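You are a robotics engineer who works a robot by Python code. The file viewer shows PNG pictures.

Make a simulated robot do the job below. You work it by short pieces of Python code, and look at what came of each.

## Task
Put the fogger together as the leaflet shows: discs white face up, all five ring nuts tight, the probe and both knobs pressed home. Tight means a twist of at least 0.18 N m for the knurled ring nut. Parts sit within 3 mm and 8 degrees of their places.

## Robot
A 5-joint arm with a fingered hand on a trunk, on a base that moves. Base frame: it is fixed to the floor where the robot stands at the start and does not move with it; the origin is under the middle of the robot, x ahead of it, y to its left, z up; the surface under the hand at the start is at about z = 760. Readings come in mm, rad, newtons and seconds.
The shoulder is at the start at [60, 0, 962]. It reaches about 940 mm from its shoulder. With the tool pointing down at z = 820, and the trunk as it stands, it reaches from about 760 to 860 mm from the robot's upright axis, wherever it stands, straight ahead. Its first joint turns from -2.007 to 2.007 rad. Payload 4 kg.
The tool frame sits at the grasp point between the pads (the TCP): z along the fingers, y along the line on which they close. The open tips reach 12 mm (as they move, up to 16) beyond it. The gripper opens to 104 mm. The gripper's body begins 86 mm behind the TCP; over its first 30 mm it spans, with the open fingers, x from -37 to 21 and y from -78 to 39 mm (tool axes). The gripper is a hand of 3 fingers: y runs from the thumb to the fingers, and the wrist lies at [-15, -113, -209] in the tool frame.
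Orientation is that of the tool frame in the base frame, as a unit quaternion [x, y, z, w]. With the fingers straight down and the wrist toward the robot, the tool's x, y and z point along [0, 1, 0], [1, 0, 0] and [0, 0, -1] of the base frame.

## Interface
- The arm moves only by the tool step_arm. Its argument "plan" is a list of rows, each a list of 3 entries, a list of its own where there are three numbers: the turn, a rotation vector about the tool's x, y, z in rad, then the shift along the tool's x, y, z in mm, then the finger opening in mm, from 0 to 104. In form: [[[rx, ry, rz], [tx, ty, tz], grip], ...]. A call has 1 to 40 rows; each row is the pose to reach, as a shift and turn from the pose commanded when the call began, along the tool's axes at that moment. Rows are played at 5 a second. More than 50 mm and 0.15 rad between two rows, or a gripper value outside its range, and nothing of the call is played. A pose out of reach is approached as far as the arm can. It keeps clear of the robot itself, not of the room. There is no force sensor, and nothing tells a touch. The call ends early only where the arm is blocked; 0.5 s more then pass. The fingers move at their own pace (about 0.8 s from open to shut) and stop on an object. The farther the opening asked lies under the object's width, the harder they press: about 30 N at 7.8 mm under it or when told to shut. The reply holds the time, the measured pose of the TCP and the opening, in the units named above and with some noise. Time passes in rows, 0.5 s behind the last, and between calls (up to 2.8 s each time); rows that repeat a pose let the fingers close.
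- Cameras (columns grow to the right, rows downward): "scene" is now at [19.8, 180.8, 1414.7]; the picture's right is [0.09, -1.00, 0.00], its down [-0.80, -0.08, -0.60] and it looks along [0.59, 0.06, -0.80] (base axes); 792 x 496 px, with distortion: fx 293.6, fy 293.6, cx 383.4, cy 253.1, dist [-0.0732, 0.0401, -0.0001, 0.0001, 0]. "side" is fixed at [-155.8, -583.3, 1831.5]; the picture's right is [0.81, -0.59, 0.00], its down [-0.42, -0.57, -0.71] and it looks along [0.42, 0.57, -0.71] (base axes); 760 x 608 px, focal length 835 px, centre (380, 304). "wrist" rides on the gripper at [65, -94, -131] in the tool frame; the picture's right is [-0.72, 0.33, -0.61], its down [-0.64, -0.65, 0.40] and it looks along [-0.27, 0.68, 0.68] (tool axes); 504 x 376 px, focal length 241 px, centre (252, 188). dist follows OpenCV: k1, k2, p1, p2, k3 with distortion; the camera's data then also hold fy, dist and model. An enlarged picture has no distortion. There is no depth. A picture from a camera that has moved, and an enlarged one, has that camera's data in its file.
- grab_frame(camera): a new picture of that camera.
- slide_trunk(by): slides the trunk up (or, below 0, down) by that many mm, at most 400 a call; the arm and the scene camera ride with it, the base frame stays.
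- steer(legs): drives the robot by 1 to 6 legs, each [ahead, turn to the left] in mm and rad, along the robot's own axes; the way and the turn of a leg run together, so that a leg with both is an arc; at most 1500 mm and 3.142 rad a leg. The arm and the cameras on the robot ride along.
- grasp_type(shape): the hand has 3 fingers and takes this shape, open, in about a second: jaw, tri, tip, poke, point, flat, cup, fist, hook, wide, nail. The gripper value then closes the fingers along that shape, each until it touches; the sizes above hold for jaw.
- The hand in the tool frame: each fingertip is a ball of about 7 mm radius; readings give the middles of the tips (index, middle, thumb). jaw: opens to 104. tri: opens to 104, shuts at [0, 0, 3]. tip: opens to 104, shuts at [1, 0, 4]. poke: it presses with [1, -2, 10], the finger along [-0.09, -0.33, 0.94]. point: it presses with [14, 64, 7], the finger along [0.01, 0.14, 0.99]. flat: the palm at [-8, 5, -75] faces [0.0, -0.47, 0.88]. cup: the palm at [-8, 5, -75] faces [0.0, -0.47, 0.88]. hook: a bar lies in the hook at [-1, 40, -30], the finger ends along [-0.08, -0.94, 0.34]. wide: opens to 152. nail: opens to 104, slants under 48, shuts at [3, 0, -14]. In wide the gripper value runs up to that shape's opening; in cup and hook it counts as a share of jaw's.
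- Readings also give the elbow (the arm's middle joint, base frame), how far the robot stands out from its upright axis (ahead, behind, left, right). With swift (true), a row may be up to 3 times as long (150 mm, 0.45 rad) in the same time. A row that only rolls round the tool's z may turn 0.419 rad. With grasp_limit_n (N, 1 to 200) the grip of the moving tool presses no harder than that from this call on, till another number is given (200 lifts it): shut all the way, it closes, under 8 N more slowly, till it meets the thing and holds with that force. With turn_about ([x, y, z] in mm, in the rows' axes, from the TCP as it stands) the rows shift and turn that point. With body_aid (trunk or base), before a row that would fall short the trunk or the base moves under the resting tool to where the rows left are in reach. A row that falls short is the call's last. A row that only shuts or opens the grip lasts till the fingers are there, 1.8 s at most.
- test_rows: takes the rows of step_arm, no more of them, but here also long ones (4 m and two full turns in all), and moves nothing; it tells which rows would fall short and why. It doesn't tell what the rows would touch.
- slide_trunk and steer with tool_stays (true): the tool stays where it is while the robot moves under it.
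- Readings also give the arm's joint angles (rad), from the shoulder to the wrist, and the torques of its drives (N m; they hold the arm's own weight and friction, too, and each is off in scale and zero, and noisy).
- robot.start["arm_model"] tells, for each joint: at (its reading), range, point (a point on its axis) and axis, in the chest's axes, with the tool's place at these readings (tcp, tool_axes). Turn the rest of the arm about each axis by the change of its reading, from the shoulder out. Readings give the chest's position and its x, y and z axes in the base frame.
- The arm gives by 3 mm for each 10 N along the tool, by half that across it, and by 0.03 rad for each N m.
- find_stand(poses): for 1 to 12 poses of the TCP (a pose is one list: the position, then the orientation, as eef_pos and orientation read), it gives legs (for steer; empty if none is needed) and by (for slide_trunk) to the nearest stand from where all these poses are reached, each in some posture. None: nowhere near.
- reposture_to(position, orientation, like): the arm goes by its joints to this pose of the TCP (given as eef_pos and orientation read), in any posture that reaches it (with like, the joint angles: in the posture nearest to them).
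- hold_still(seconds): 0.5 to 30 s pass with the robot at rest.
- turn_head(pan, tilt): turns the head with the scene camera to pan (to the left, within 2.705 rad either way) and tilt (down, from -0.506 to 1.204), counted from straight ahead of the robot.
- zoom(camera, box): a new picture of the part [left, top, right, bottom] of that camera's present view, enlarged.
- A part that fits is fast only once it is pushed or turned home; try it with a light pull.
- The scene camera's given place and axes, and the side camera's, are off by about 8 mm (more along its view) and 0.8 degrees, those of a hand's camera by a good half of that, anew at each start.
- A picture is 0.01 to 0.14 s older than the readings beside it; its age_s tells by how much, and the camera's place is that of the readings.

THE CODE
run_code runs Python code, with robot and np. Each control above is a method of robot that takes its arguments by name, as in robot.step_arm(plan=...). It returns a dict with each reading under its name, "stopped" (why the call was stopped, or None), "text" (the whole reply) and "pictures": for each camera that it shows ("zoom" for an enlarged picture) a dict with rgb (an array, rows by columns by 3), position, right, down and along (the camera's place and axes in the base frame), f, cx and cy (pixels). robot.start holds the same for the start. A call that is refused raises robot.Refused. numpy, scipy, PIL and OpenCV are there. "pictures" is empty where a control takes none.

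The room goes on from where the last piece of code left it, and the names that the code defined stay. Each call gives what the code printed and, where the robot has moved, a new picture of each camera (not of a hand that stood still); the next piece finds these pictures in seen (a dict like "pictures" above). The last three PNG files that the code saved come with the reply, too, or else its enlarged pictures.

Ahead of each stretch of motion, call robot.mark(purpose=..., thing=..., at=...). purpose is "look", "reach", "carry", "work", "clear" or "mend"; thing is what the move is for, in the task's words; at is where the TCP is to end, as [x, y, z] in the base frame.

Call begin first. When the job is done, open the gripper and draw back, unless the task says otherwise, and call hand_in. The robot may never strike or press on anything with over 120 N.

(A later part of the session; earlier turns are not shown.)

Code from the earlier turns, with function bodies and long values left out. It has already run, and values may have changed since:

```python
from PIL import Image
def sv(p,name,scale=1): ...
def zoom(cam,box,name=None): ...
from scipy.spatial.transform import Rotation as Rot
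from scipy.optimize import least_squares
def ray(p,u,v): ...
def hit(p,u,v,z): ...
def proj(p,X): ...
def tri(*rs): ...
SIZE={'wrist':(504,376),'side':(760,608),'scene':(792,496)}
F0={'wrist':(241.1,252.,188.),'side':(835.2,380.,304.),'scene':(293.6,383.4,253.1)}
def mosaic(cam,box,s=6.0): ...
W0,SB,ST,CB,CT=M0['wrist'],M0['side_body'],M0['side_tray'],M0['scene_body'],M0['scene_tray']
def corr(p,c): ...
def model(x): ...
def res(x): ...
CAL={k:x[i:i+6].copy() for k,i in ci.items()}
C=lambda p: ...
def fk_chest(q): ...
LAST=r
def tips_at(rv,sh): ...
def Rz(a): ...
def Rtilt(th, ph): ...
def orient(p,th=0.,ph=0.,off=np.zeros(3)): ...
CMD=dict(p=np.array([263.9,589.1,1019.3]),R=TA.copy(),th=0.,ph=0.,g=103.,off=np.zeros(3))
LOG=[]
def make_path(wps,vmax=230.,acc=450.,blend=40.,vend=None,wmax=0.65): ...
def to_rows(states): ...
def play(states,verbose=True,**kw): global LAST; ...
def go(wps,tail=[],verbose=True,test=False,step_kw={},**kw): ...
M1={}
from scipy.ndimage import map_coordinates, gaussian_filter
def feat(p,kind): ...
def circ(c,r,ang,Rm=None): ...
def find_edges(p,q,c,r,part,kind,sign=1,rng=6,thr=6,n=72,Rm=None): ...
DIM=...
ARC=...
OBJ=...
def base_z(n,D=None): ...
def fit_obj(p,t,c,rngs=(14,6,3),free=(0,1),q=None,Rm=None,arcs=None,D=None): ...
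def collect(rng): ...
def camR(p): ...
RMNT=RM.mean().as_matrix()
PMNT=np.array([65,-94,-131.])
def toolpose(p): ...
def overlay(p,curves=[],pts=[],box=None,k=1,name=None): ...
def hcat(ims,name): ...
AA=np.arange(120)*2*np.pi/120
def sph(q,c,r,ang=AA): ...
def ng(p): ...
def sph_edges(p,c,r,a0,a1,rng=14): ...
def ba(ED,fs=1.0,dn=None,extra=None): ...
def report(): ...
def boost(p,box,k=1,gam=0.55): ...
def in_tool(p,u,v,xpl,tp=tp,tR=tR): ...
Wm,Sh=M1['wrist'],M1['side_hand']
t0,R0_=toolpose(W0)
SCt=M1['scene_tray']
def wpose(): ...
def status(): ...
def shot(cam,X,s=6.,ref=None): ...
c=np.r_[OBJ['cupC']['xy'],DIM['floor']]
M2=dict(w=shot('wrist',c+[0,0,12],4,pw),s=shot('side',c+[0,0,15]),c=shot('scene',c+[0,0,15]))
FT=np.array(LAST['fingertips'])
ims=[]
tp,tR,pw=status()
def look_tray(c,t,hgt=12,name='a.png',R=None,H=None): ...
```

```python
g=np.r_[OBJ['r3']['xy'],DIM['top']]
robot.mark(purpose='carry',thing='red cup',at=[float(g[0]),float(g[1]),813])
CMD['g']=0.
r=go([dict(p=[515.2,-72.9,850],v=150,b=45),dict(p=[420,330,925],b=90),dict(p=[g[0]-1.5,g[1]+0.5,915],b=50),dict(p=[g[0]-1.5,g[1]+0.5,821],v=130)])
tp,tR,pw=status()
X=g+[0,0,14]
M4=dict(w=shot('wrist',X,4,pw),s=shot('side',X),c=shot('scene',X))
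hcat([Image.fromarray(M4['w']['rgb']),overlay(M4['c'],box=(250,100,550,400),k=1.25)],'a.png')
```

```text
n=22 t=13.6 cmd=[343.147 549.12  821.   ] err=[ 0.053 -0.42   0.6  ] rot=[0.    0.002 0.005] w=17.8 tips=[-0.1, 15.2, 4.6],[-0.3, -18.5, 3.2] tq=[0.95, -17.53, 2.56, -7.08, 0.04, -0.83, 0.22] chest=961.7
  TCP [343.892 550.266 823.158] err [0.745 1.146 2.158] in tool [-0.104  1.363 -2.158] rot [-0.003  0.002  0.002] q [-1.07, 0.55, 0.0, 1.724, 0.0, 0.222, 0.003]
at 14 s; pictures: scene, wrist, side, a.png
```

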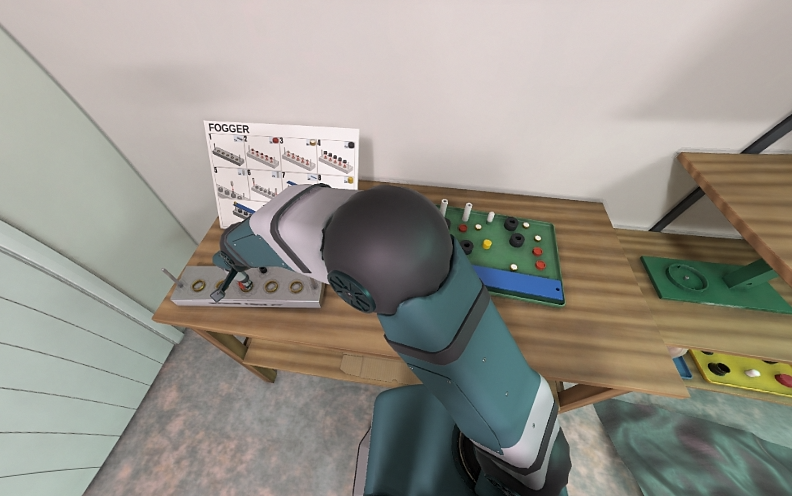

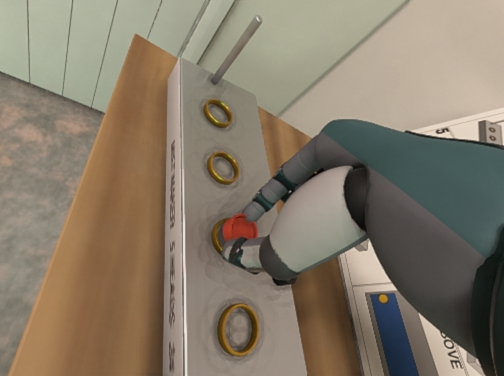

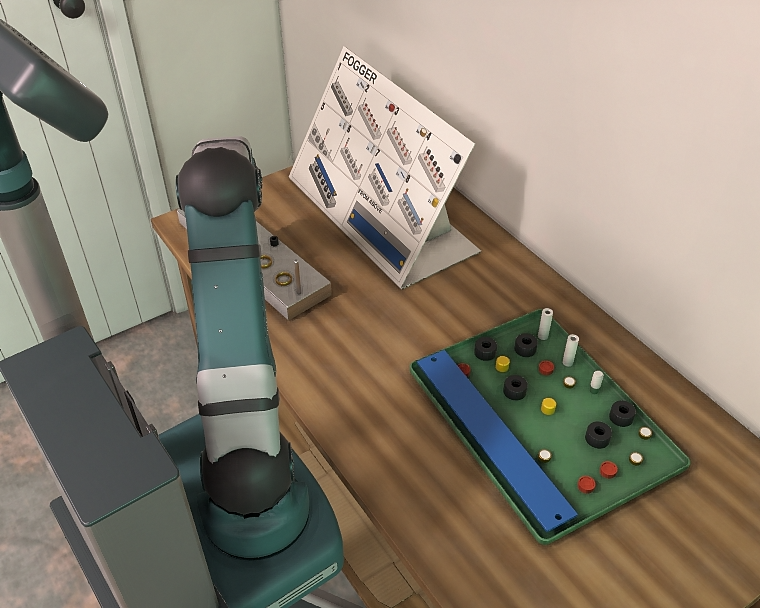

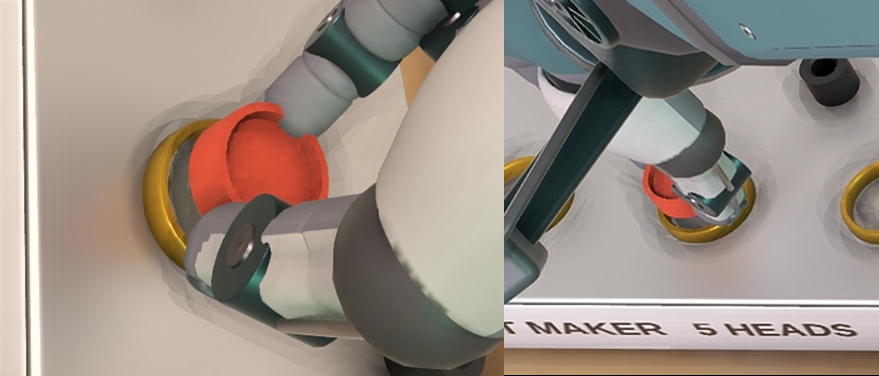

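```python
def hand(w):
    """capsules (a,b,r) of the 'tip' hand in the tool frame at opening w"""
    I=lambda v: np.array([np.interp(w,[10,20,40,103],c) for c in np.array(v,float).T])
    it=I([[.4,12.2,4.2],[.4,17.2,4.2],[.4,27.2,4.1],[1,58.2,3.4]]); idp=I([[1.5,21,-9],[1.5,25,-10],[1.5,32,-12],[5,50,-13]]); ipp=I([[3,38,-31],[3,39,-32],[3,41,-33],[5.5,45,-34]]); im=np.array([6,25,-77.])
    tt=I([[0,-13,3.1],[0,-18,3.1],[0,-28,3.1],[0,-59.2,1.8]]); ti=I([[0,-26,-15.5],[0,-29.5,-17],[0,-36.5,-19],[0,-52.7,-17.2]]); tm=I([[1,-37,-50],[1,-38,-51],[1.5,-40,-52],[1,-50,-52]]); tb=np.array([0,-42,-92.])
    v=lambda *a: np.array(a,float)
    return [(it,idp,6.9),(idp-[4,0,0],idp+[4,0,0],7.3),(idp,ipp,7.6),(ipp-[4,0,0],ipp+[4,0,0],8.3),(ipp,im,9.5),(im,im+[0,0,-10],13),
     (tt,ti,8.0),(ti-[4,0,0],ti+[4,0,0],8.8),(ti,tm,9),(tm,tm,12.5),(tm+(tb-tm)*0.35,tb,18),
     (v(-9.7,-4,-46),v(-10,1,-33),7),(v(-14,1,-33),v(-6,1,-33),7.3),(v(-10,1,-33),v(-10,32,-30),7.6),(v(-14,32,-30),v(-6,32,-30),8.3),(v(-10,32,-30),v(-12,25,-77),9.5),
     (v(-20,22,-92),v(6,22,-92),17),(v(-20,-15,-105),v(6,-15,-105),18),(v(-8,-50,-125),v(-8,-100,-192),42),(v(65,-96,-133),v(65,-96,-133),22),(v(65,-96,-133),v(0,-85,-170),10)]
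def segdist(p1,q1,p2,q2):
    """distance between segments p1q1 (arrays) and p2q2"""
    d1=q1-p1; d2=q2-p2; r=p1-p2; a=np.sum(d1*d1,-1)+1e-9; e=np.sum(d2*d2,-1)+1e-9; f=np.sum(d2*r,-1); c=np.sum(d1*r,-1); b=np.sum(d1*d2,-1)
    den=a*e-b*b; s=np.clip(np.where(den>1e-9,(b*f-c*e)/np.maximum(den,1e-9),0),0,1); t=np.clip((b*s+f)/e,0,1); s=np.clip((b*t-c)/a,0,1)
    return np.linalg.norm(p1+d1*s[...,None]-p2-d2*t[...,None],axis=-1)
def visible(q,X,tp,tR,w,margin=1.0):
    o=tR.T@(q['position']-tp); Xt=(X-tp)@tR; ok=np.ones(len(X),bool); caps=hand(w)
    if q['cam']=='wrist': caps=caps[:-3]
    for a,b,r in caps: ok&=segdist(Xt,o[None]+0*Xt,a,b)>r+margin
    return ok
def slim(p): return {k:p[k] for k in('position','right','down','along','f','cx','cy','cam')}
def tiltR(t): return Rot.from_rotvec([t[0],t[1],0]).as_matrix()
SIG={'wrist':np.r_[[.003]*3,[1.]*3],'scene':np.r_[[.0004]*3,[.3]*3],'side':np.r_[[.00005]*3,[.05]*3]}
def joint(pics,statics,held=None,w=20,rngs=(14,7,4,3),tilt_sd=0.03,zprior=None,name=None,arcs=None,show=None):
    """pics: list of pictures taken now; statics: {cam:[names]}; held=(type, base centre guess). Returns tool pose and held pose."""
    cams=sorted({p['cam'] for p in pics}); base=[C(slim(p)) for p in pics]; iw=[p['cam'] for p in pics].index('wrist')
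    nc=6*len(cams); x=np.r_[np.zeros(nc),(held[1] if held else np.zeros(3)),0,0]
    cam=lambda x,i: corr(base[i],x[6*cams.index(pics[i]['cam']):][:6])
    def tool(x):
        q=cam(x,iw); R=camR(q)@Rot.from_rotvec(CAL['wrist'][:3]).as_matrix().T; pos=q['position']-R@CAL['wrist'][3:]; Rt=R@RMNT.T; return pos-Rt@PMNT,Rt
    def pts(x,n,e):
        if n=='H': Rm=tiltR(x[nc+3:]); return circ(x[nc:nc+3]+Rm[:,2]*DIM[e['h']],DIM[e['r']],e['ang'],Rm)
        return circ(np.r_[OBJ[n]['xy'],OBJ[n].get('z',base_z(n))+DIM[e['h']]],DIM[e['r']],e['ang'])
    for rng in rngs:
        ED=[]; tp,tR=tool(x)
        for i,p in enumerate(pics):
            q=cam(x,i); sc=max(p['f']/F0['wrist'][0]/4,0.6) if p['cam']=='wrist' else 0.5
            for n in list(statics.get(p['cam'],[]))+(['H'] if held else []):
                if n=='H': Rm=tiltR(x[nc+3:]); c0=x[nc:nc+3]; up=Rm[:,2]; A=arcs or ARC[held[0]]
                else: Rm=None; c0=np.r_[OBJ[n]['xy'],OBJ[n].get('z',base_z(n))]; up=np.array([0,0,1.]); A=ARC[OBJ[n]['t']]
                if (c0-q['position'])@q['along']<30: continue
                for r_,h,part,kind,sg,thr in A:
                    e=dict(find_edges(p,q,c0+up*DIM[h],DIM[r_],part,kind,sg,max(rng*sc,2.5),thr,Rm=Rm),r=r_,h=h)
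                    if len(e['ang'])<3: continue
                    ok=visible(q,pts(x,n,e),tp,tR,w)
                    for k in('ang','E','N'): e[k]=e[k][ok]
                    if ok.sum()>=3: ED.append((i,n,e))
        fs=max(rng/5,0.6)
        def rs(x,raw=False):
            Q=[cam(x,i) for i in range(len(pics))]
            r=[np.sum((proj(Q[i],pts(x,n,e))-e['E'])*e['N'],1) for i,n,e in ED]
            if raw: return r
            r=np.concatenate(r); r=np.sign(r)*fs*np.sqrt(np.log1p((r/fs)**2))/1.5
            pr=[x[6*k:6*k+6]/SIG[c] for k,c in enumerate(cams)]+[x[nc+3:]/tilt_sd,(x[nc:nc+3]-(held[1] if held else 0))/10]
            if zprior: pr.append([(x[nc+2]-zprior[0])/zprior[1]])
            return np.r_[r,np.concatenate(pr)]
        s=least_squares(rs,x,x_scale='jac',max_nfev=12); x=s.x
    tp,tR=tool(x); sd=np.sqrt(np.diag(np.linalg.inv(s.jac.T@s.jac))); raw=rs(x,True)
    st={}
    for (i,n,e),r in zip(ED,raw): st.setdefault(pics[i]['cam'][:2]+':'+n,[]).extend(np.abs(r))
    print('  fit',{k:(len(v),round(float(np.median(v)),2)) for k,v in st.items()})
    out=dict(tp=tp,tR=tR,c=x[nc:nc+3],tilt=x[nc+3:],ED=ED,Q=[cam(x,i) for i in range(len(pics))],pics=pics)
    print('  true TCP',tp,'- cmd',tp-CMD['p'],'rot',Rot.from_matrix(CMD['R'].T@tR).as_rotvec())
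    if held: print('  held',out['c'],'+-',sd[nc:nc+3],'tilt',out['tilt'],'+-',sd[nc+3:],'in tool',tR.T@(out['c']-tp))
    LOG[-1]['true']=(tp,tR)
    if name:
        ims=[]; ctr=out['c']+[0,0,5] if held else show
        for i,p in enumerate(pics):
            q=out['Q'][i]; m=proj(q,ctr); hh=32*p['f']/((ctr-q['position'])@q['along'])
            if not(0<m[0]<p['rgb'].shape[1] and 0<m[1]<p['rgb'].shape[0]): continue
            cv=[(proj(q,pts(x,n,dict(e,ang=AA))),'cyan') for j,n,e in ED if j==i]; pt=[(e['E'][::2],'yellow') for j,n,e in ED if j==i]
            ims.append(overlay(p,cv,pt,box=(m[0]-hh,m[1]-hh,m[0]+hh,m[1]+hh),k=190/hh))
        hcat(ims,name)
    return out
M4['wm']=mosaic('wrist',[175,90,300,365],s=4)
J=joint([M4['wm'],M4['c']],dict(wrist=['r1','r2','r4'],scene=['r4','r5']),held=('cup',tp+[0,0,-13.3]),w=19,name='a.png')
print('target',g)
```

```text
fit {'wr:r1': (72, 0.21), 'wr:r2': (72, 0.17), 'wr:r4': (72, 0.27), 'wr:H': (39, 0.17), 'sc:r4': (72, 0.11), 'sc:r5': (72, 0.08), 'sc:H': (18, 0.15)}
  true TCP [344.614 549.35  822.371] - cmd [1.467 0.23  1.371] rot [-0.002  0.001  0.002]
  held [343.602 548.47  810.585] +- [0.551 0.411 0.711] tilt [-0.012  0.015] +- [0.021 0.02 ] in tool [ 0.451 -1.28  11.784]
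target [344.647 548.62  797.282]
at 14 s; pictures: a.png
```

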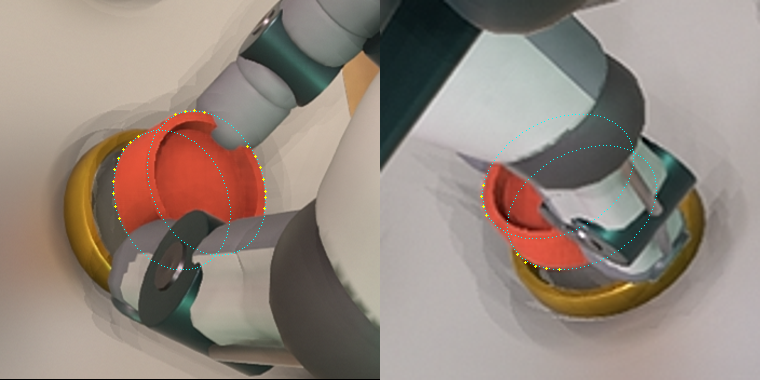

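```python
p0=CMD['p'].copy()
r=go([dict(p=[p0[0]+0.9,p0[1]+0.0,817]),dict(p=[p0[0]+0.9,p0[1]+0.0,812.3])],vmax=30,blend=2)
tp,tR,pw=status()
M5=dict(wm=mosaic('wrist',[175,90,300,365],s=4),c=shot('scene',X))
J=joint([M5['wm'],M5['c']],dict(wrist=['r1','r2','r4'],scene=['r4','r5']),held=('cup',tp+[0,0,-12.5]),w=19,name='a.png')
q=J['Q'][0]
for n in ['r2','r4']:
    e=find_edges(M5['wm'],q,np.r_[OBJ[n]['xy'],DIM['top']],13,'far','brass',-1,8,20)
    Pw=np.array([hit(q,u,v,DIM['top']) for u,v in e['E']]); print(n,'inner radius',np.median(np.linalg.norm(Pw[:,:2]-OBJ[n]['xy'],axis=1)))
```

```text
n=2 t=14.3 cmd=[344.047 549.12  812.3  ] err=[0.253 0.68  0.4  ] rot=[0.    0.002 0.004] w=17.7 tips=[-0.1, 15.2, 4.6],[-0.3, -18.5, 3.2] tq=[0.35, -16.92, 3.08, -6.33, 0.01, -0.92, 0.27] chest=961.8
  TCP [344.973 549.644 814.055] err [0.926 0.524 1.755] in tool [-0.56   0.905 -1.755] rot [-0.002  0.002  0.002] q [-1.068, 0.569, 0.0, 1.724, 0.0, 0.204, 0.003]
  fit {'wr:r1': (72, 0.25), 'wr:r2': (72, 0.18), 'wr:r4': (72, 0.27), 'wr:H': (35, 0.74), 'sc:r4': (72, 0.11), 'sc:r5': (72, 0.07), 'sc:H': (16, 1.21)}
  true TCP [345.978 549.965 813.039] - cmd [1.931 0.845 0.739] rot [-0.001  0.002  0.001]
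  held [342.268 547.109 804.585] +- [0.737 0.517 0.936] tilt [ 0.007 -0.02 ] +- [0.025 0.026] in tool [ 1.862 -4.3    8.452]
r2 inner radius 13.070055255227775
r4 inner radius 13.010074243797929
at 14 s; pictures: scene, wrist, side, a.png
```

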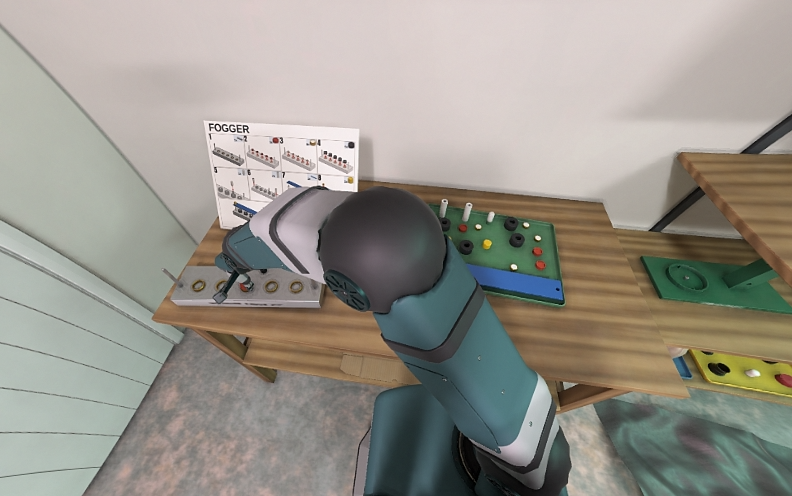

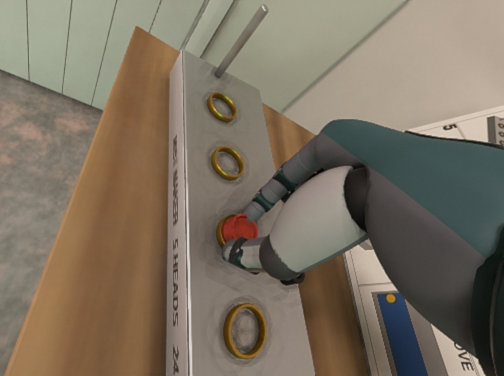

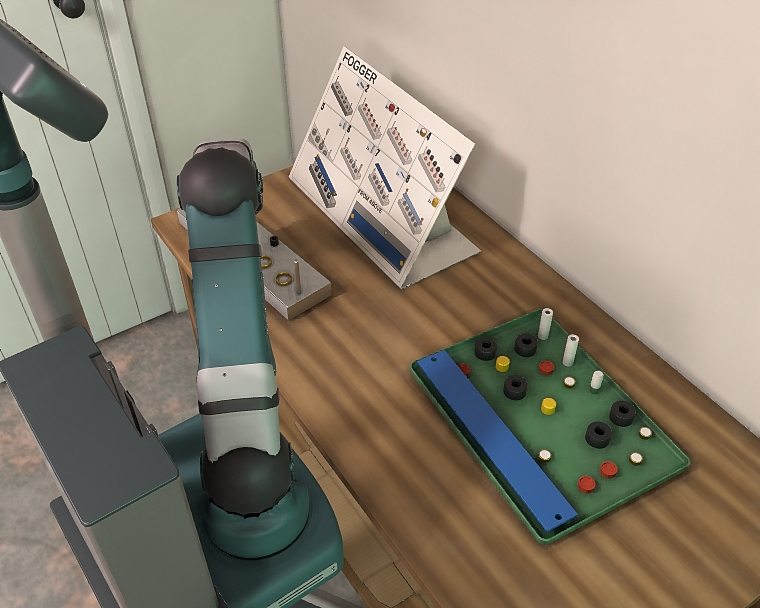

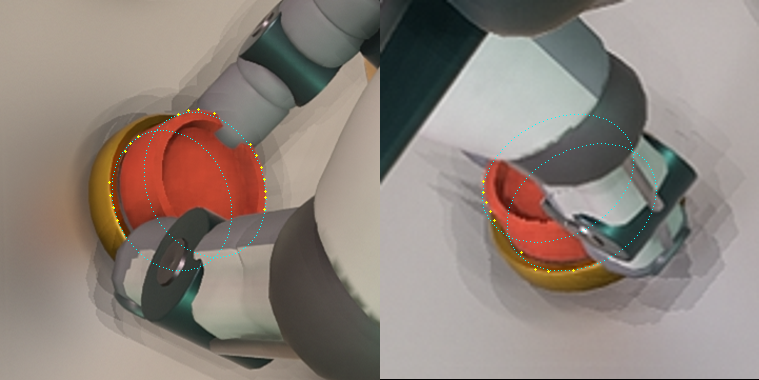

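```python
robot.mark(purpose='clear',thing='red cup',at=[344,549,860])
def seq(*parts):
    """join path pieces and grip rows into one list of states"""
    sav=dict(CMD); out=[]
    for pt in parts:
        if isinstance(pt,dict): st=make_path(pt['w'],**{k:v for k,v in pt.items() if k!='w'})
        else: st=np.array([np.r_[CMD['p']+CMD['R']@CMD['off'],CMD['th'],CMD['ph'],g_] for g_ in pt])
        out.append(st); s=st[-1]; R=orient(s[:3],s[3],s[4],CMD['off']); CMD.update(p=s[:3]-R@CMD['off'],R=R,th=s[3],ph=s[4],g=s[5])
    CMD.update(sav); return np.vstack(out)
p0=CMD['p'].copy()
r=play(seq([23,32],dict(w=[dict(p=p0+[0,0,45])],vmax=150)))
tp,tR,pw=status()
hcat([Image.fromarray(shot('wrist',g+[0,0,5],5,pw)['rgb']),overlay(shot('scene',g+[0,0,5]),box=(290,150,500,350),k=1.8)],'a.png')
```

```text
n=6 t=16.7 cmd=[344.047 549.12  857.3  ] err=[-0.047  0.68   0.4  ] rot=[-0.001  0.002  0.004] w=30.4 tips=[0.3, 22.4, 3.5],[0.0, -24.2, 3.2] tq=[0.43, -16.38, 3.69, -7.22, 0.02, -0.83, 0.19] chest=961.7
  TCP [343.425 550.984 858.478] err [-0.622  1.864  1.178] in tool [ 1.441  1.335 -1.178] rot [-0.002  0.004  0.003] q [-1.07, 0.496, 0.0, 1.696, 0.0, 0.302, 0.003]
at 17 s; pictures: scene, wrist, side, a.png
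```

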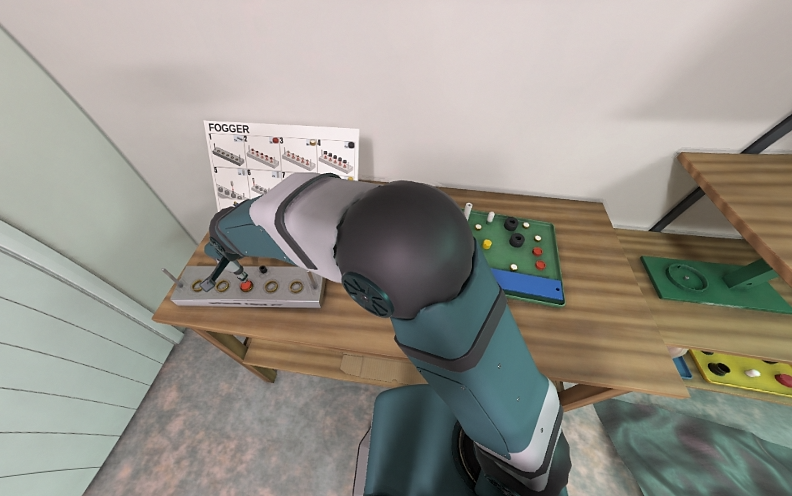

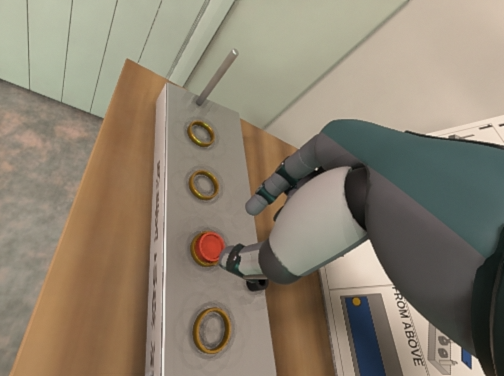

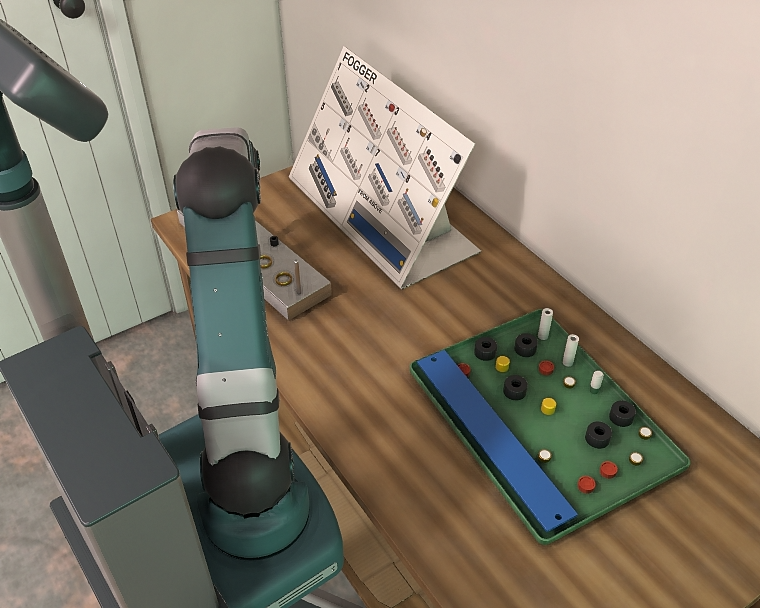

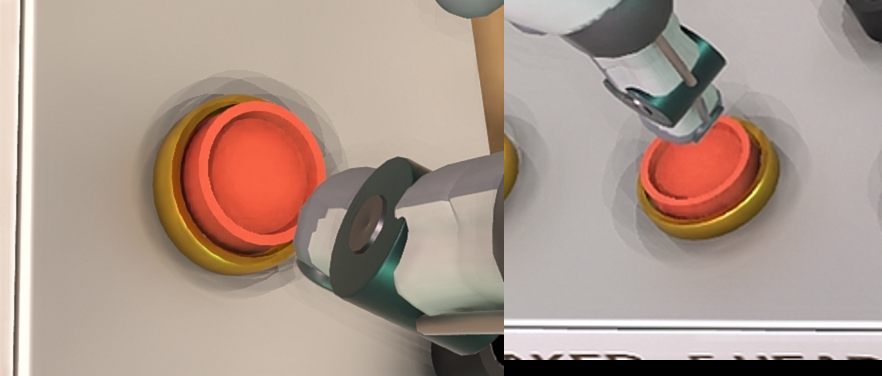

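```python
def featR(p):
    p['_R']=gaussian_filter(np.log(p['rgb'][...,0].astype(np.float32)+10)*100,0.8)
_feat=feat
def feat(p,kind):
    if kind=='R' and '_R' not in p: featR(p)
    return _feat(p,kind)
DIM['cupRi']=10.4
ARC['cuptop']=[('cupR','cupH','far','red',1,25),('cupR','cupH','near','R',1,4),('cupRi','cupH','far','R',-1,4)]
wm=mosaic('wrist',[165,110,290,365],s=4); sc=shot('scene',g+[0,0,5])
J=joint([wm,sc],dict(wrist=['r1','r2','r4'],scene=['r4','r5']),held=('cuptop',g),w=32,rngs=(8,5,3,3))
q=J['Q'][0]; e=find_edges(wm,q,J['c']+[0,0,10],10.4,'far','R',-1,5,4); Pw=np.array([hit(q,u,v,J['c'][2]+10) for u,v in e['E']]); print('cup inner R',np.median(np.linalg.norm(Pw[:,:2]-J['c'][:2],axis=1)))
TRAY=set(n for n in OBJ if n[0]!='r')-{'cupC'}
def at_tray(n,w,name=None,box=[0,10,345,350],free_z=False,t=None):
    tp,tR,pw=wpose(); c=np.r_[OBJ[n]['xy'],DIM['floor']]; t=t or OBJ[n]['t']
    pics=[mosaic('wrist',box,s=3),shot('side',c+[0,0,8]),shot('scene',c+[0,0,8])]
    oth=[k for k in TRAY if k not in(n,'cupA')]
    return joint(pics,dict(wrist=oth,scene=[],side=[]),held=(t,c),w=w,rngs=(10,5,3,3),zprior=None if free_z else (DIM['floor'],0.2),tilt_sd=0.03 if free_z else 0.003,name=name)
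def to_tray(n,z,g_,d=(0,0),**kw):
    c=OBJ[n]['xy']+d; p0=CMD['p']
    return [dict(p=[p0[0],p0[1],915],b=45),dict(p=[420,330,920],b=90),dict(p=[c[0],c[1],875],b=60,g=g_,**kw),dict(p=[c[0],c[1],z],v=130)]
c=OBJ['cupE']['xy']
robot.mark(purpose='reach',thing='red cup',at=[float(c[0]),float(c[1]),776.5])
r=go(to_tray('cupE',790,34,(-1.2,-1.6)))
J=at_tray('cupE',34,'a.png')
```

```text
fit {'wr:r1': (72, 0.23), 'wr:r2': (72, 0.2), 'wr:r4': (72, 0.17), 'wr:H': (84, 0.18), 'sc:r4': (72, 0.12), 'sc:r5': (72, 0.1), 'sc:H': (74, 0.26)}
  true TCP [344.876 549.936 857.756] - cmd [0.829 0.817 0.456] rot [-0.002  0.002  0.001]
  held [344.702 548.727 798.51 ] +- [0.307 0.263 0.495] tilt [ 0.009 -0.005] +- [0.012 0.011] in tool [-0.561 -1.246 59.244]
cup inner R 10.372034035984658
n=23 t=21.7 cmd=[ 497.797 -196.79   790.   ] err=[-3.297 -1.01   0.   ] rot=[ 0.002 -0.003  0.   ] w=32.5 tips=[0.1, 24.1, 3.4],[-0.5, -24.7, 2.8] tq=[0.73, -12.27, 2.83, -5.68, 0.0, -0.92, 0.26] chest=961.7
  fit {'wr:dC': (72, 0.23), 'wr:cupD': (72, 0.21), 'wr:dA': (32, 0.27), 'wr:dD': (71, 0.1), 'wr:nE': (60, 1.06), 'wr:nD': (44, 0.88), 'wr:dB': (72, 0.08), 'wr:kB': (72, 0.33), 'wr:H': (62, 0.29), 'si:H': (70, 0.1), 'sc:H': (36, 0.16)}
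  true TCP [ 496.076 -196.973  789.959] - cmd [-1.721 -0.183 -0.041] rot [ 0.003 -0.002 -0.   ]
  held [ 498.972 -195.173  764.441] +- [0.099 0.082 0.125] tilt [0. 0.] +- [0.003 0.003] in tool [ 2.928  1.887 25.508]
at 22 s; pictures: scene, wrist, side, a.png
```

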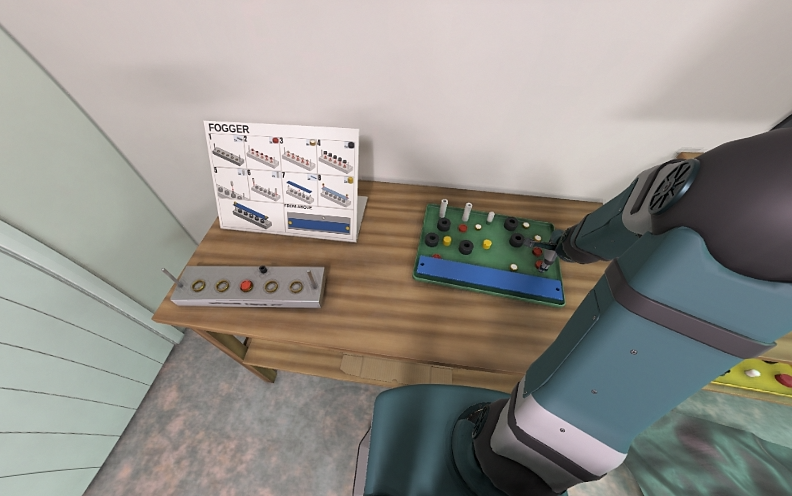

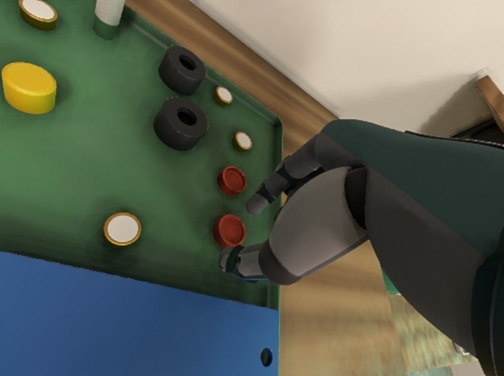

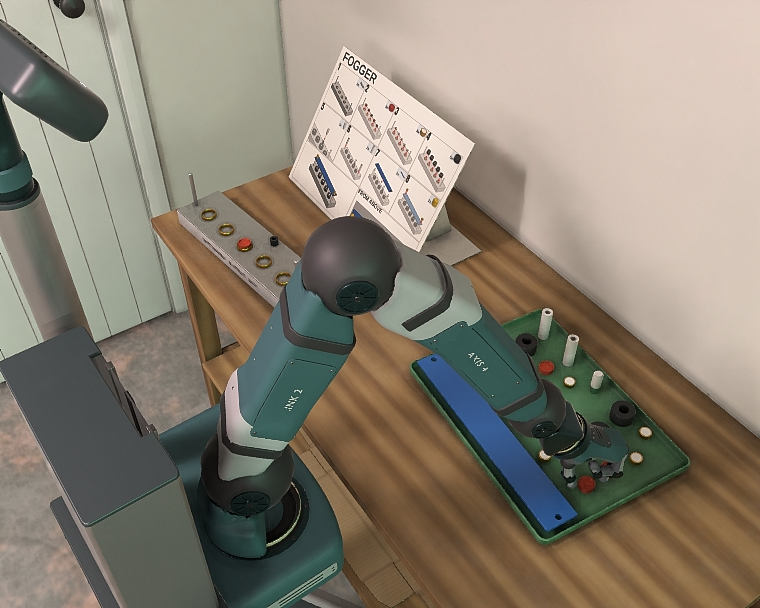

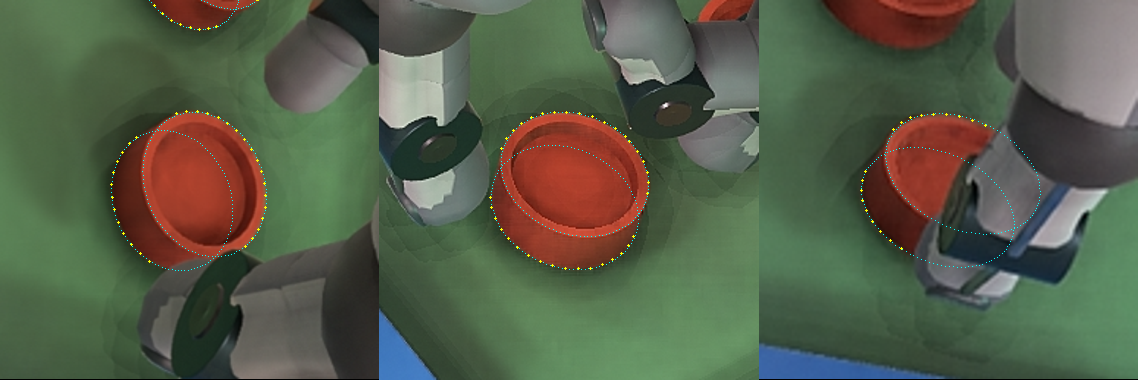

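```python
def pick(n,J,h,g0,force,zmid=None,t=None,name=None,dy=-0.3,box=[0,10,345,350]):
    """go down from the hover so that the cup/part base is h below the TCP, and close"""
    c=J['c']; R=J['tR']; tgt=np.r_[c[:2],DIM['floor']]+[0,0,h-3.6]-R@np.array([0.2,dy,3.6]); d=tgt-J['tp']
    p0=CMD['p']+CMD['R']@CMD['off']
    r=play(seq(dict(w=[dict(p=p0+[d[0],d[1],d[2]*0.3]),dict(p=p0+d)],vmax=60,blend=3),[g0,0]),grasp_limit_n=force)
    Jh=at_tray(n,max(LAST['width'],10),name,free_z=True,t=t,box=box)
    global INH; INH=(Jh['tR'].T@(Jh['c']-Jh['tp']),Jh['tR'].T@tiltR(Jh['tilt']))
    return Jh
def to_body(xy,zbase,d=(0,0),zt=915,v=130,**kw):
    p0=CMD['p']+CMD['R']@CMD['off']; R=orient(np.r_[xy,zbase],CMD['th'],CMD['ph'],INH[0]); e=np.r_[np.array(xy)+d,zbase]-R@(INH[0]-CMD['off'])
    return [dict(p=[p0[0],p0[1],max(860,zt-55)],v=150,b=45),dict(p=[420,330,zt+10],b=90),dict(p=[e[0],e[1],zt],b=40),dict(p=e,v=v)],e
RINGS=['r1','r2','r3','r4','r5']; FILLED={'r3':'cup'}
ARC['cuph']=ARC['cup']+ARC['cuptop'][1:]
def at_body(n,t,w,name='a.png',box=[130,40,330,376],zsd=None,extra=[]):
    tp,tR,pw=wpose(); c=tp+tR@INH[0]
    pics=[mosaic('wrist',box,s=3.5),shot('scene',c+[0,0,5])]
    st=[k for k in RINGS if k!=n]
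    J=joint(pics,dict(wrist=st+extra,scene=st+extra),held=(t,c),w=w,rngs=(12,6,3,3),name=name)
    J['c2']=J['tp']+J['tR']@INH[0]
    print('  by the grasp',J['c2'],'target',OBJ[n]['xy'])
    return J
ARC['ringf']=[('ringR','zero','near','brass',1,25)]
OBJ['r3']['t']='ringf'
def base_z(n,D=None):
    D=D or DIM; return D['top'] if OBJ[n]['t'].startswith('ring') else D['floor']
Jh=pick('cupE',J,12.7,34,4,name='b.png')
assert 15<LAST['width']<27
TRAY.discard('cupE')
wps,e=to_body(OBJ['r1']['xy'],809.5,d=(-1,0))
robot.mark(purpose='carry',thing='red cup',at=[float(e[0]),float(e[1]),813.5])
r=go(wps)
J=at_body('r1','cuph',21)
```

```text
n=4 t=23.8 cmd=[ 500.886 -195.301  777.133] err=[-1.986 -0.499  0.467] rot=[ 0.001 -0.002 -0.002] w=18.3 tips=[0.4, 16.0, 3.9],[-0.5, -18.2, 3.3] tq=[0.49, -12.29, 2.78, -5.54, -0.03, -0.87, 0.18] chest=961.7
  fit {'wr:dC': (72, 0.2), 'wr:cupD': (64, 0.26), 'wr:dD': (71, 0.17), 'wr:nE': (61, 1.1), 'wr:nD': (39, 0.91), 'wr:dB': (72, 0.09), 'wr:kB': (72, 0.33), 'wr:H': (36, 0.28), 'si:H': (45, 0.09), 'sc:H': (20, 0.13)}
  true TCP [ 500.361 -194.661  776.978] - cmd [-0.525  0.64  -0.155] rot [ 0.002  0.    -0.001]
  held [ 499.339 -195.111  764.881] +- [0.172 0.118 0.168] tilt [0.014 0.004] +- [0.016 0.02 ] in tool [-0.852 -0.702 12.099]
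n=28 t=29.9 cmd=[332.11  673.099 821.599] err=[ 0.89  -1.399 -0.199] rot=[ 0.002 -0.    -0.   ] w=17.8 tips=[0.4, 16.0, 3.9],[-0.5, -18.2, 3.3] tq=[0.64, -21.45, 3.26, -7.16, 0.01, -0.97, 0.22] chest=961.7
  fit {'wr:r2': (72, 0.26), 'wr:H': (62, 0.29), 'sc:r2': (72, 0.13), 'sc:r3': (17, 0.16), 'sc:H': (23, 0.21)}
  true TCP [332.754 673.644 822.075] - cmd [0.644 0.545 0.476] rot [-0.001 -0.001 -0.003]
  held [334.014 673.352 809.603] +- [0.439 0.49  0.65 ] tilt [-0.014  0.019] +- [0.018 0.015] in tool [-1.265  0.207 12.474]
  by the grasp [333.278 672.677 809.976] target [333.616 672.118]
at 30 s; pictures: scene, wrist, side, b.png, a.png
```

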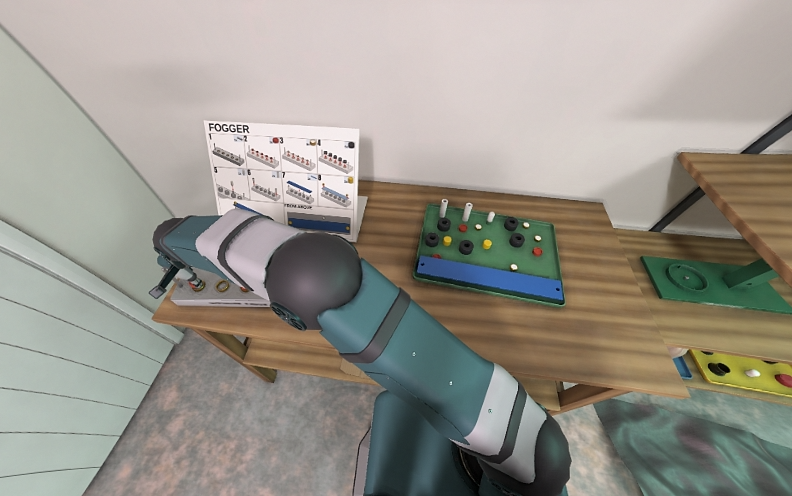

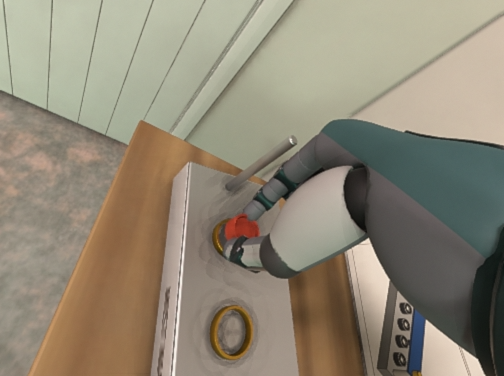

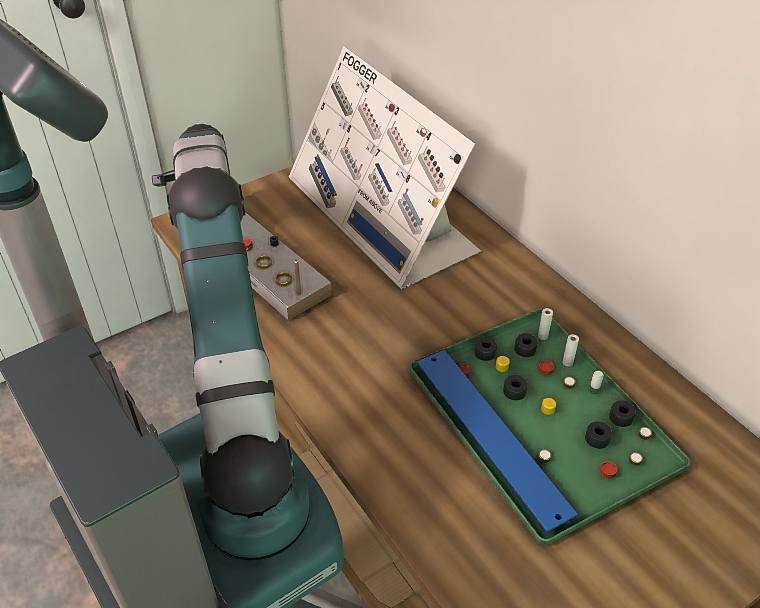

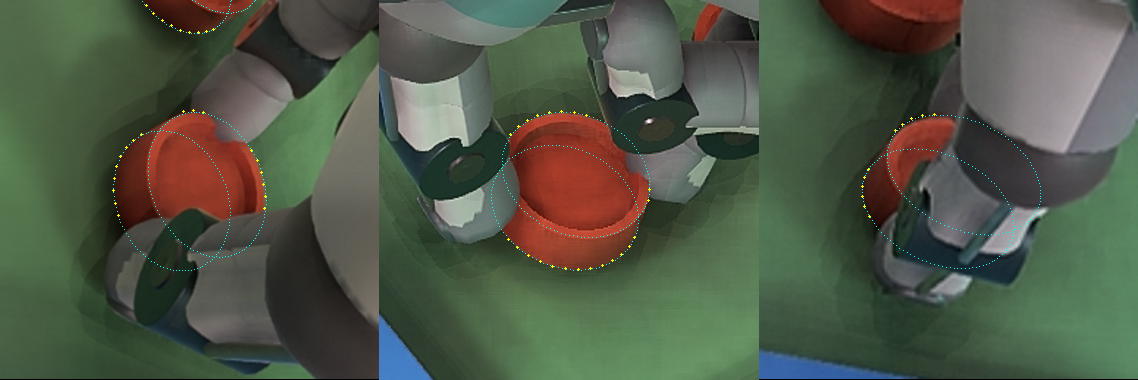

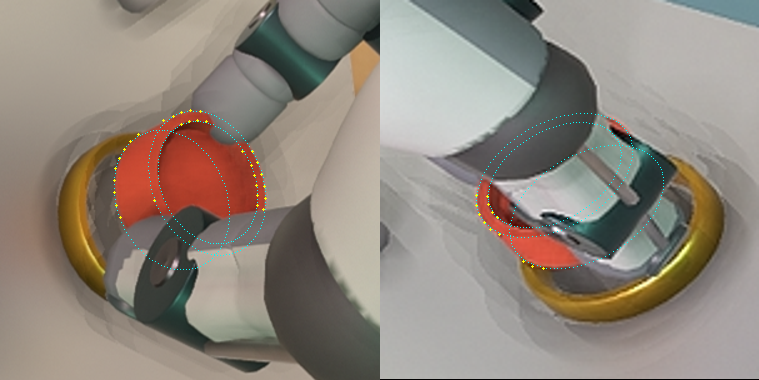

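```python
def at_body(n,t,w,name='a.png',box=[130,40,330,376],pics=None,extra=[],tie=0.5):
    tp,tR,pw=wpose(); c=tp+tR@INH[0]
    pics=pics or [mosaic('wrist',box,s=3.5),shot('scene',c+[0,0,5])]
    if n in RINGS: OBJ[n]['t']='ringf'
    st=RINGS+extra
    J=joint(pics,dict(wrist=st,scene=st),held=(t,c),w=w,rngs=(12,6,3,3),name=name)
    J['c2']=J['tp']+J['tR']@INH[0]
    J['d']=OBJ[n]['xy']-(tie*J['c2']+(1-tie)*J['c'])[:2]; J['z']=(tie*J['c2']+(1-tie)*J['c'])[2]
    print('  by the grasp',J['c2'],'target',OBJ[n]['xy'],'=> shift',J['d'],'base z',round(J['z'],2))
    return J
J=at_body('r1','cuph',21,name=None,pics=J['pics'])
```

```text
fit {'wr:r1': (25, 0.07), 'wr:r2': (72, 0.26), 'wr:H': (64, 0.31), 'sc:r1': (35, 0.07), 'sc:r2': (72, 0.13), 'sc:r3': (17, 0.16), 'sc:H': (25, 0.2)}
  true TCP [332.826 673.642 822.053] - cmd [0.716 0.542 0.454] rot [-0.002 -0.001 -0.002]
  held [333.957 673.236 809.744] +- [0.4   0.406 0.54 ] tilt [-0.015  0.02 ] +- [0.018 0.015] in tool [-1.192  0.05  12.309]
  by the grasp [333.35  672.678 809.953] target [333.616 672.118] => shift [-0.038 -0.839] base z 809.85
at 30 s; pictures: none, as the robot has not moved
```

```python
def lower(J,zbase,v=30,**kw):
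    p0=CMD['p']+CMD['R']@CMD['off']; d=np.r_[J['d'],zbase-J['z']]
    return go([dict(p=p0+[d[0],d[1],d[2]*0.4]),dict(p=p0+d)],vmax=v,blend=2,**kw)
def recheck(n,J,w,box=[130,40,330,376],extra=[]):
    """where the held part is now, from the wrist camera's pose on the rings and the part's place in the hand"""
    inh=J['tR'].T@(np.r_[OBJ[n]['xy']-J['d'],J['z']]-J['tp'])
    K=joint([mosaic('wrist',box,s=3.5)],dict(wrist=RINGS+extra),w=w,rngs=(12,6,3,3))
    c=K['tp']+K['tR']@inh; K['d']=OBJ[n]['xy']-c[:2]; K['z']=c[2]; print('  now',c,'off by',-K['d']); return K
def release_to(n,g_open,g_next,z=790,d=(0,0),pre=None,**kw):
    c=OBJ[n]['xy']; p0=CMD['p'].copy()
    robot.mark(purpose='clear',thing=THING,at=[float(p0[0]),float(p0[1]),float(p0[2])+30])
    play(seq(pre or [g_open-9,g_open]),verbose=False)
    robot.mark(purpose='reach',thing=NAMES[OBJ[n]['t']],at=[float(c[0]),float(c[1]),777])
    return go(to_tray(n,z,g_next,d,**kw))
NAMES=dict(cup='red cup',disc='disc',nut='ring nut',knob='knob',tube='spacer tube',probe='probe'); THING='red cup'
lower(J,801.3); K=recheck('r1',J,21)
assert np.linalg.norm(K['d'])<1.0
release_to('cupD',32,34,d=(0.8,0))
J=at_tray('cupD',34)
hcat([overlay(shot('scene',np.r_[OBJ['r2']['xy'],800]),box=(140,170,660,330),k=1.5)],'a.png')
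```

```text
n=2 t=30.8 cmd=[332.073 672.261 813.05 ] err=[0.327 0.039 0.05 ] rot=[ 0.002 -0.    -0.001] w=17.8 tips=[0.4, 16.0, 3.9],[-0.5, -18.2, 3.3] tq=[0.79, -21.24, 3.08, -7.83, 0.08, -0.82, 0.23] chest=961.7
  fit {'wr:r1': (21, 0.13), 'wr:r2': (72, 0.24)}
  true TCP [333.422 672.366 814.441] - cmd [1.35  0.105 1.391] rot [-0.001 -0.002 -0.002]
  now [334.259 671.664 802.239] off by [ 0.643 -0.454]
n=27 t=38.1 cmd=[ 545.577 -196.432  790.   ] err=[2.023 0.732 2.   ] rot=[ 0.002 -0.003 -0.004] w=30.9 tips=[-0.1, 22.2, 3.8],[-0.3, -24.6, 3.8] tq=[0.59, -13.58, 2.57, -6.22, -0.05, -0.98, 0.21] chest=961.7
  fit {'wr:dC': (72, 0.13), 'wr:dA': (72, 0.16), 'wr:dD': (53, 0.07), 'wr:nE': (51, 0.83), 'wr:nD': (58, 0.88), 'wr:dB': (72, 0.13), 'wr:kB': (35, 0.72), 'wr:H': (49, 0.29), 'si:H': (69, 0.12), 'sc:H': (31, 0.24)}
  true TCP [ 547.288 -194.605  791.868] - cmd [1.712 1.827 1.868] rot [ 0.004 -0.002 -0.006]
  held [ 544.743 -196.442  764.479] +- [0.11  0.086 0.131] tilt [0. 0.] +- [0.003 0.003] in tool [-2.628 -1.504 27.402]
at 38 s; pictures: scene, wrist, side, a.png
```

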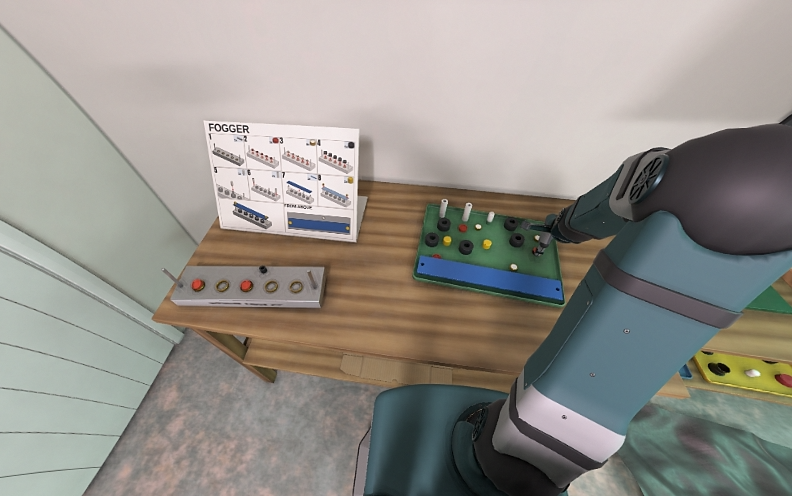

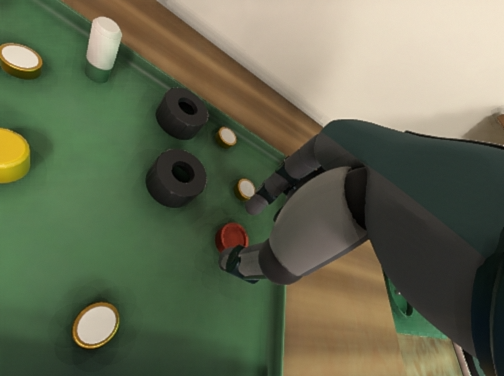

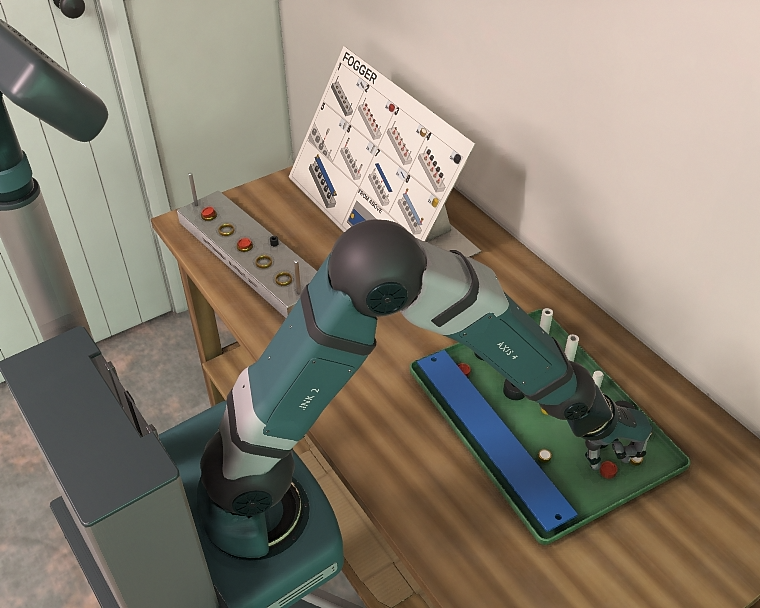

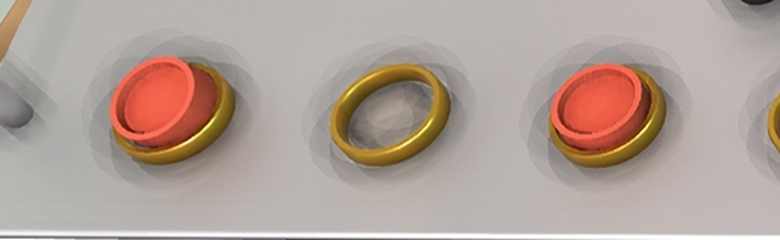

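```python
def seat(n,t,z0,name=None,rngs=(8,5,3,2.5),cams=('scene','side'),arcs=None,tilt_sd=0.3,c0=None):
    """pose of a placed part from the fixed cameras"""
    c=np.r_[OBJ[n]['xy'],z0] if c0 is None else np.array(c0,float); pics=[shot(k,c+[0,0,5]) for k in cams]; Q=[C(slim(p)) for p in pics]; x=np.r_[c,0,0]
    for rng in rngs:
        Rm=tiltR(x[3:]); ED=[(i,dict(find_edges(p,Q[i],x[:3]+Rm[:,2]*DIM[h],DIM[r_],part,kind,sg,rng,thr,Rm=Rm),r=r_,h=h)) for i,p in enumerate(pics) for r_,h,part,kind,sg,thr in arcs or ARC[t]]
        def rs(x):
            Rm=tiltR(x[3:]); return np.r_[np.concatenate([np.sum((proj(Q[i],circ(x[:3]+Rm[:,2]*DIM[e['h']],DIM[e['r']],e['ang'],Rm))-e['E'])*e['N'],1) for i,e in ED]),x[3:]/tilt_sd]
        s=least_squares(rs,x,loss='cauchy',f_scale=max(rng/5,0.5)); x=s.x
    print(f"  {n} {t}: off {x[:2]-OBJ[n]['xy']} base z {x[2]:.2f} tilt {np.degrees(x[3:])} deg, res {np.median(np.abs(s.fun)):.2f}")
    ims=[]; Rm=tiltR(x[3:])
    for i,p in enumerate(pics):
        m=proj(Q[i],x[:3]+[0,0,5]); hh=26*p['f']/((c-Q[i]['position'])@Q[i]['along'])
        ims.append(overlay(p,[(proj(Q[i],circ(x[:3]+Rm[:,2]*DIM[e['h']],DIM[e['r']],AA[::2],Rm)),'cyan') for j,e in ED if j==i],box=(m[0]-hh,m[1]-hh,m[0]+hh,m[1]+hh),k=140/hh))
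    if name: hcat(ims,name)
    return x,ims
x1,i1=seat('r1','cuptop',800,rngs=(12,8,5,3,2.5)); x3,i3=seat('r3','cuptop',798); hcat(i1+i3,'a.png')
```

```text
r1 cuptop: off [ 1.162 -0.265] base z 800.34 tilt [ -4.607 -12.239] deg, res 0.17
  r3 cuptop: off [0.13  0.046] base z 798.15 tilt [ 0.422 -0.095] deg, res 0.20
at 38 s; pictures: a.png
```

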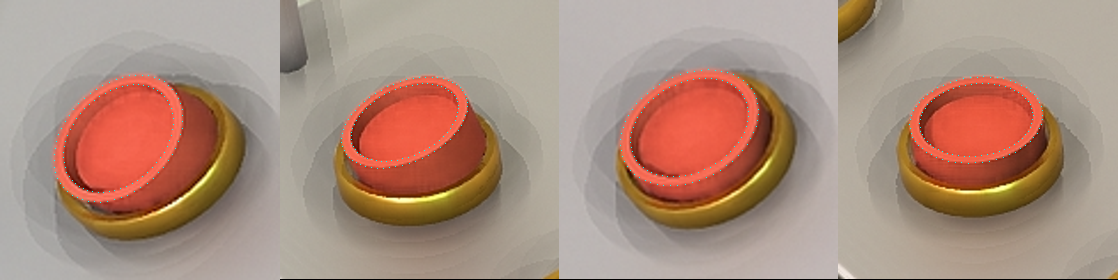

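```python
Jh=pick('cupD',J,13.0,34,5)
assert 15<LAST['width']<27
TRAY.discard('cupD'); OBJ['r1']['t']='ringf'
wps,e=to_body(OBJ['r2']['xy'],807.5,d=(-0.9,-0.4))
robot.mark(purpose='carry',thing='red cup',at=[float(e[0]),float(e[1]),813.5])
r=go(wps)
ARC['cuph']=ARC['cuptop']
J=at_body('r2','cuph',21,tie=0.7)
```

```text
n=4 t=39.9 cmd=[ 543.244 -198.569  775.523] err=[-0.044 -0.631  3.577] rot=[ 0.002 -0.003 -0.003] w=16.2 tips=[0.1, 16.9, 4.2],[-0.3, -16.8, 2.7] tq=[0.99, -13.9, 3.35, -5.37, -0.06, -0.85, 0.22] chest=961.7
  fit {'wr:dC': (72, 0.17), 'wr:dA': (48, 0.18), 'wr:dD': (62, 0.1), 'wr:nE': (54, 1.05), 'wr:nD': (52, 0.67), 'wr:dB': (72, 0.18), 'wr:kB': (24, 0.61), 'wr:H': (40, 0.37), 'si:H': (38, 0.12), 'sc:H': (28, 0.17)}
  true TCP [ 544.917 -198.118  777.972] - cmd [1.673 0.451 2.449] rot [ 0.003 -0.002 -0.003]
  held [ 546.16  -195.529  764.793] +- [0.188 0.122 0.168] tilt [0.    0.004] +- [0.017 0.02 ] in tool [ 2.9    0.14  13.172]
n=27 t=45.7 cmd=[340.762 608.507 820.672] err=[ 1.638  0.193 -2.672] rot=[0.    0.    0.003] w=13.1 tips=[1.8, 12.0, 3.6],[0.6, -11.9, 1.4] tq=[-0.7, -17.03, 2.33, -4.67, -0.02, -0.07, 0.13] chest=961.8
  fit {'wr:r1': (35, 0.09), 'wr:r2': (26, 0.1), 'wr:r3': (35, 0.21), 'wr:H': (10, 0.93), 'sc:r1': (7, 0.15), 'sc:r2': (25, 0.05), 'sc:r3': (35, 0.06), 'sc:r4': (72, 0.09), 'sc:H': (24, 0.32)}
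  true TCP [343.808 609.327 819.042] - cmd [ 3.047  0.82  -1.63 ] rot [-0.002 -0.002  0.   ]
  held [340.33  609.151 805.179] +- [0.701 0.72  0.943] tilt [-0.002 -0.003] +- [0.024 0.024] in tool [ 3.071 -1.711 13.854]
  by the grasp [341.295 610.738 805.865] target [339.118 610.309] => shift [-1.887  0.047] base z 805.66
at 46 s; pictures: scene, wrist, side, a.png
```

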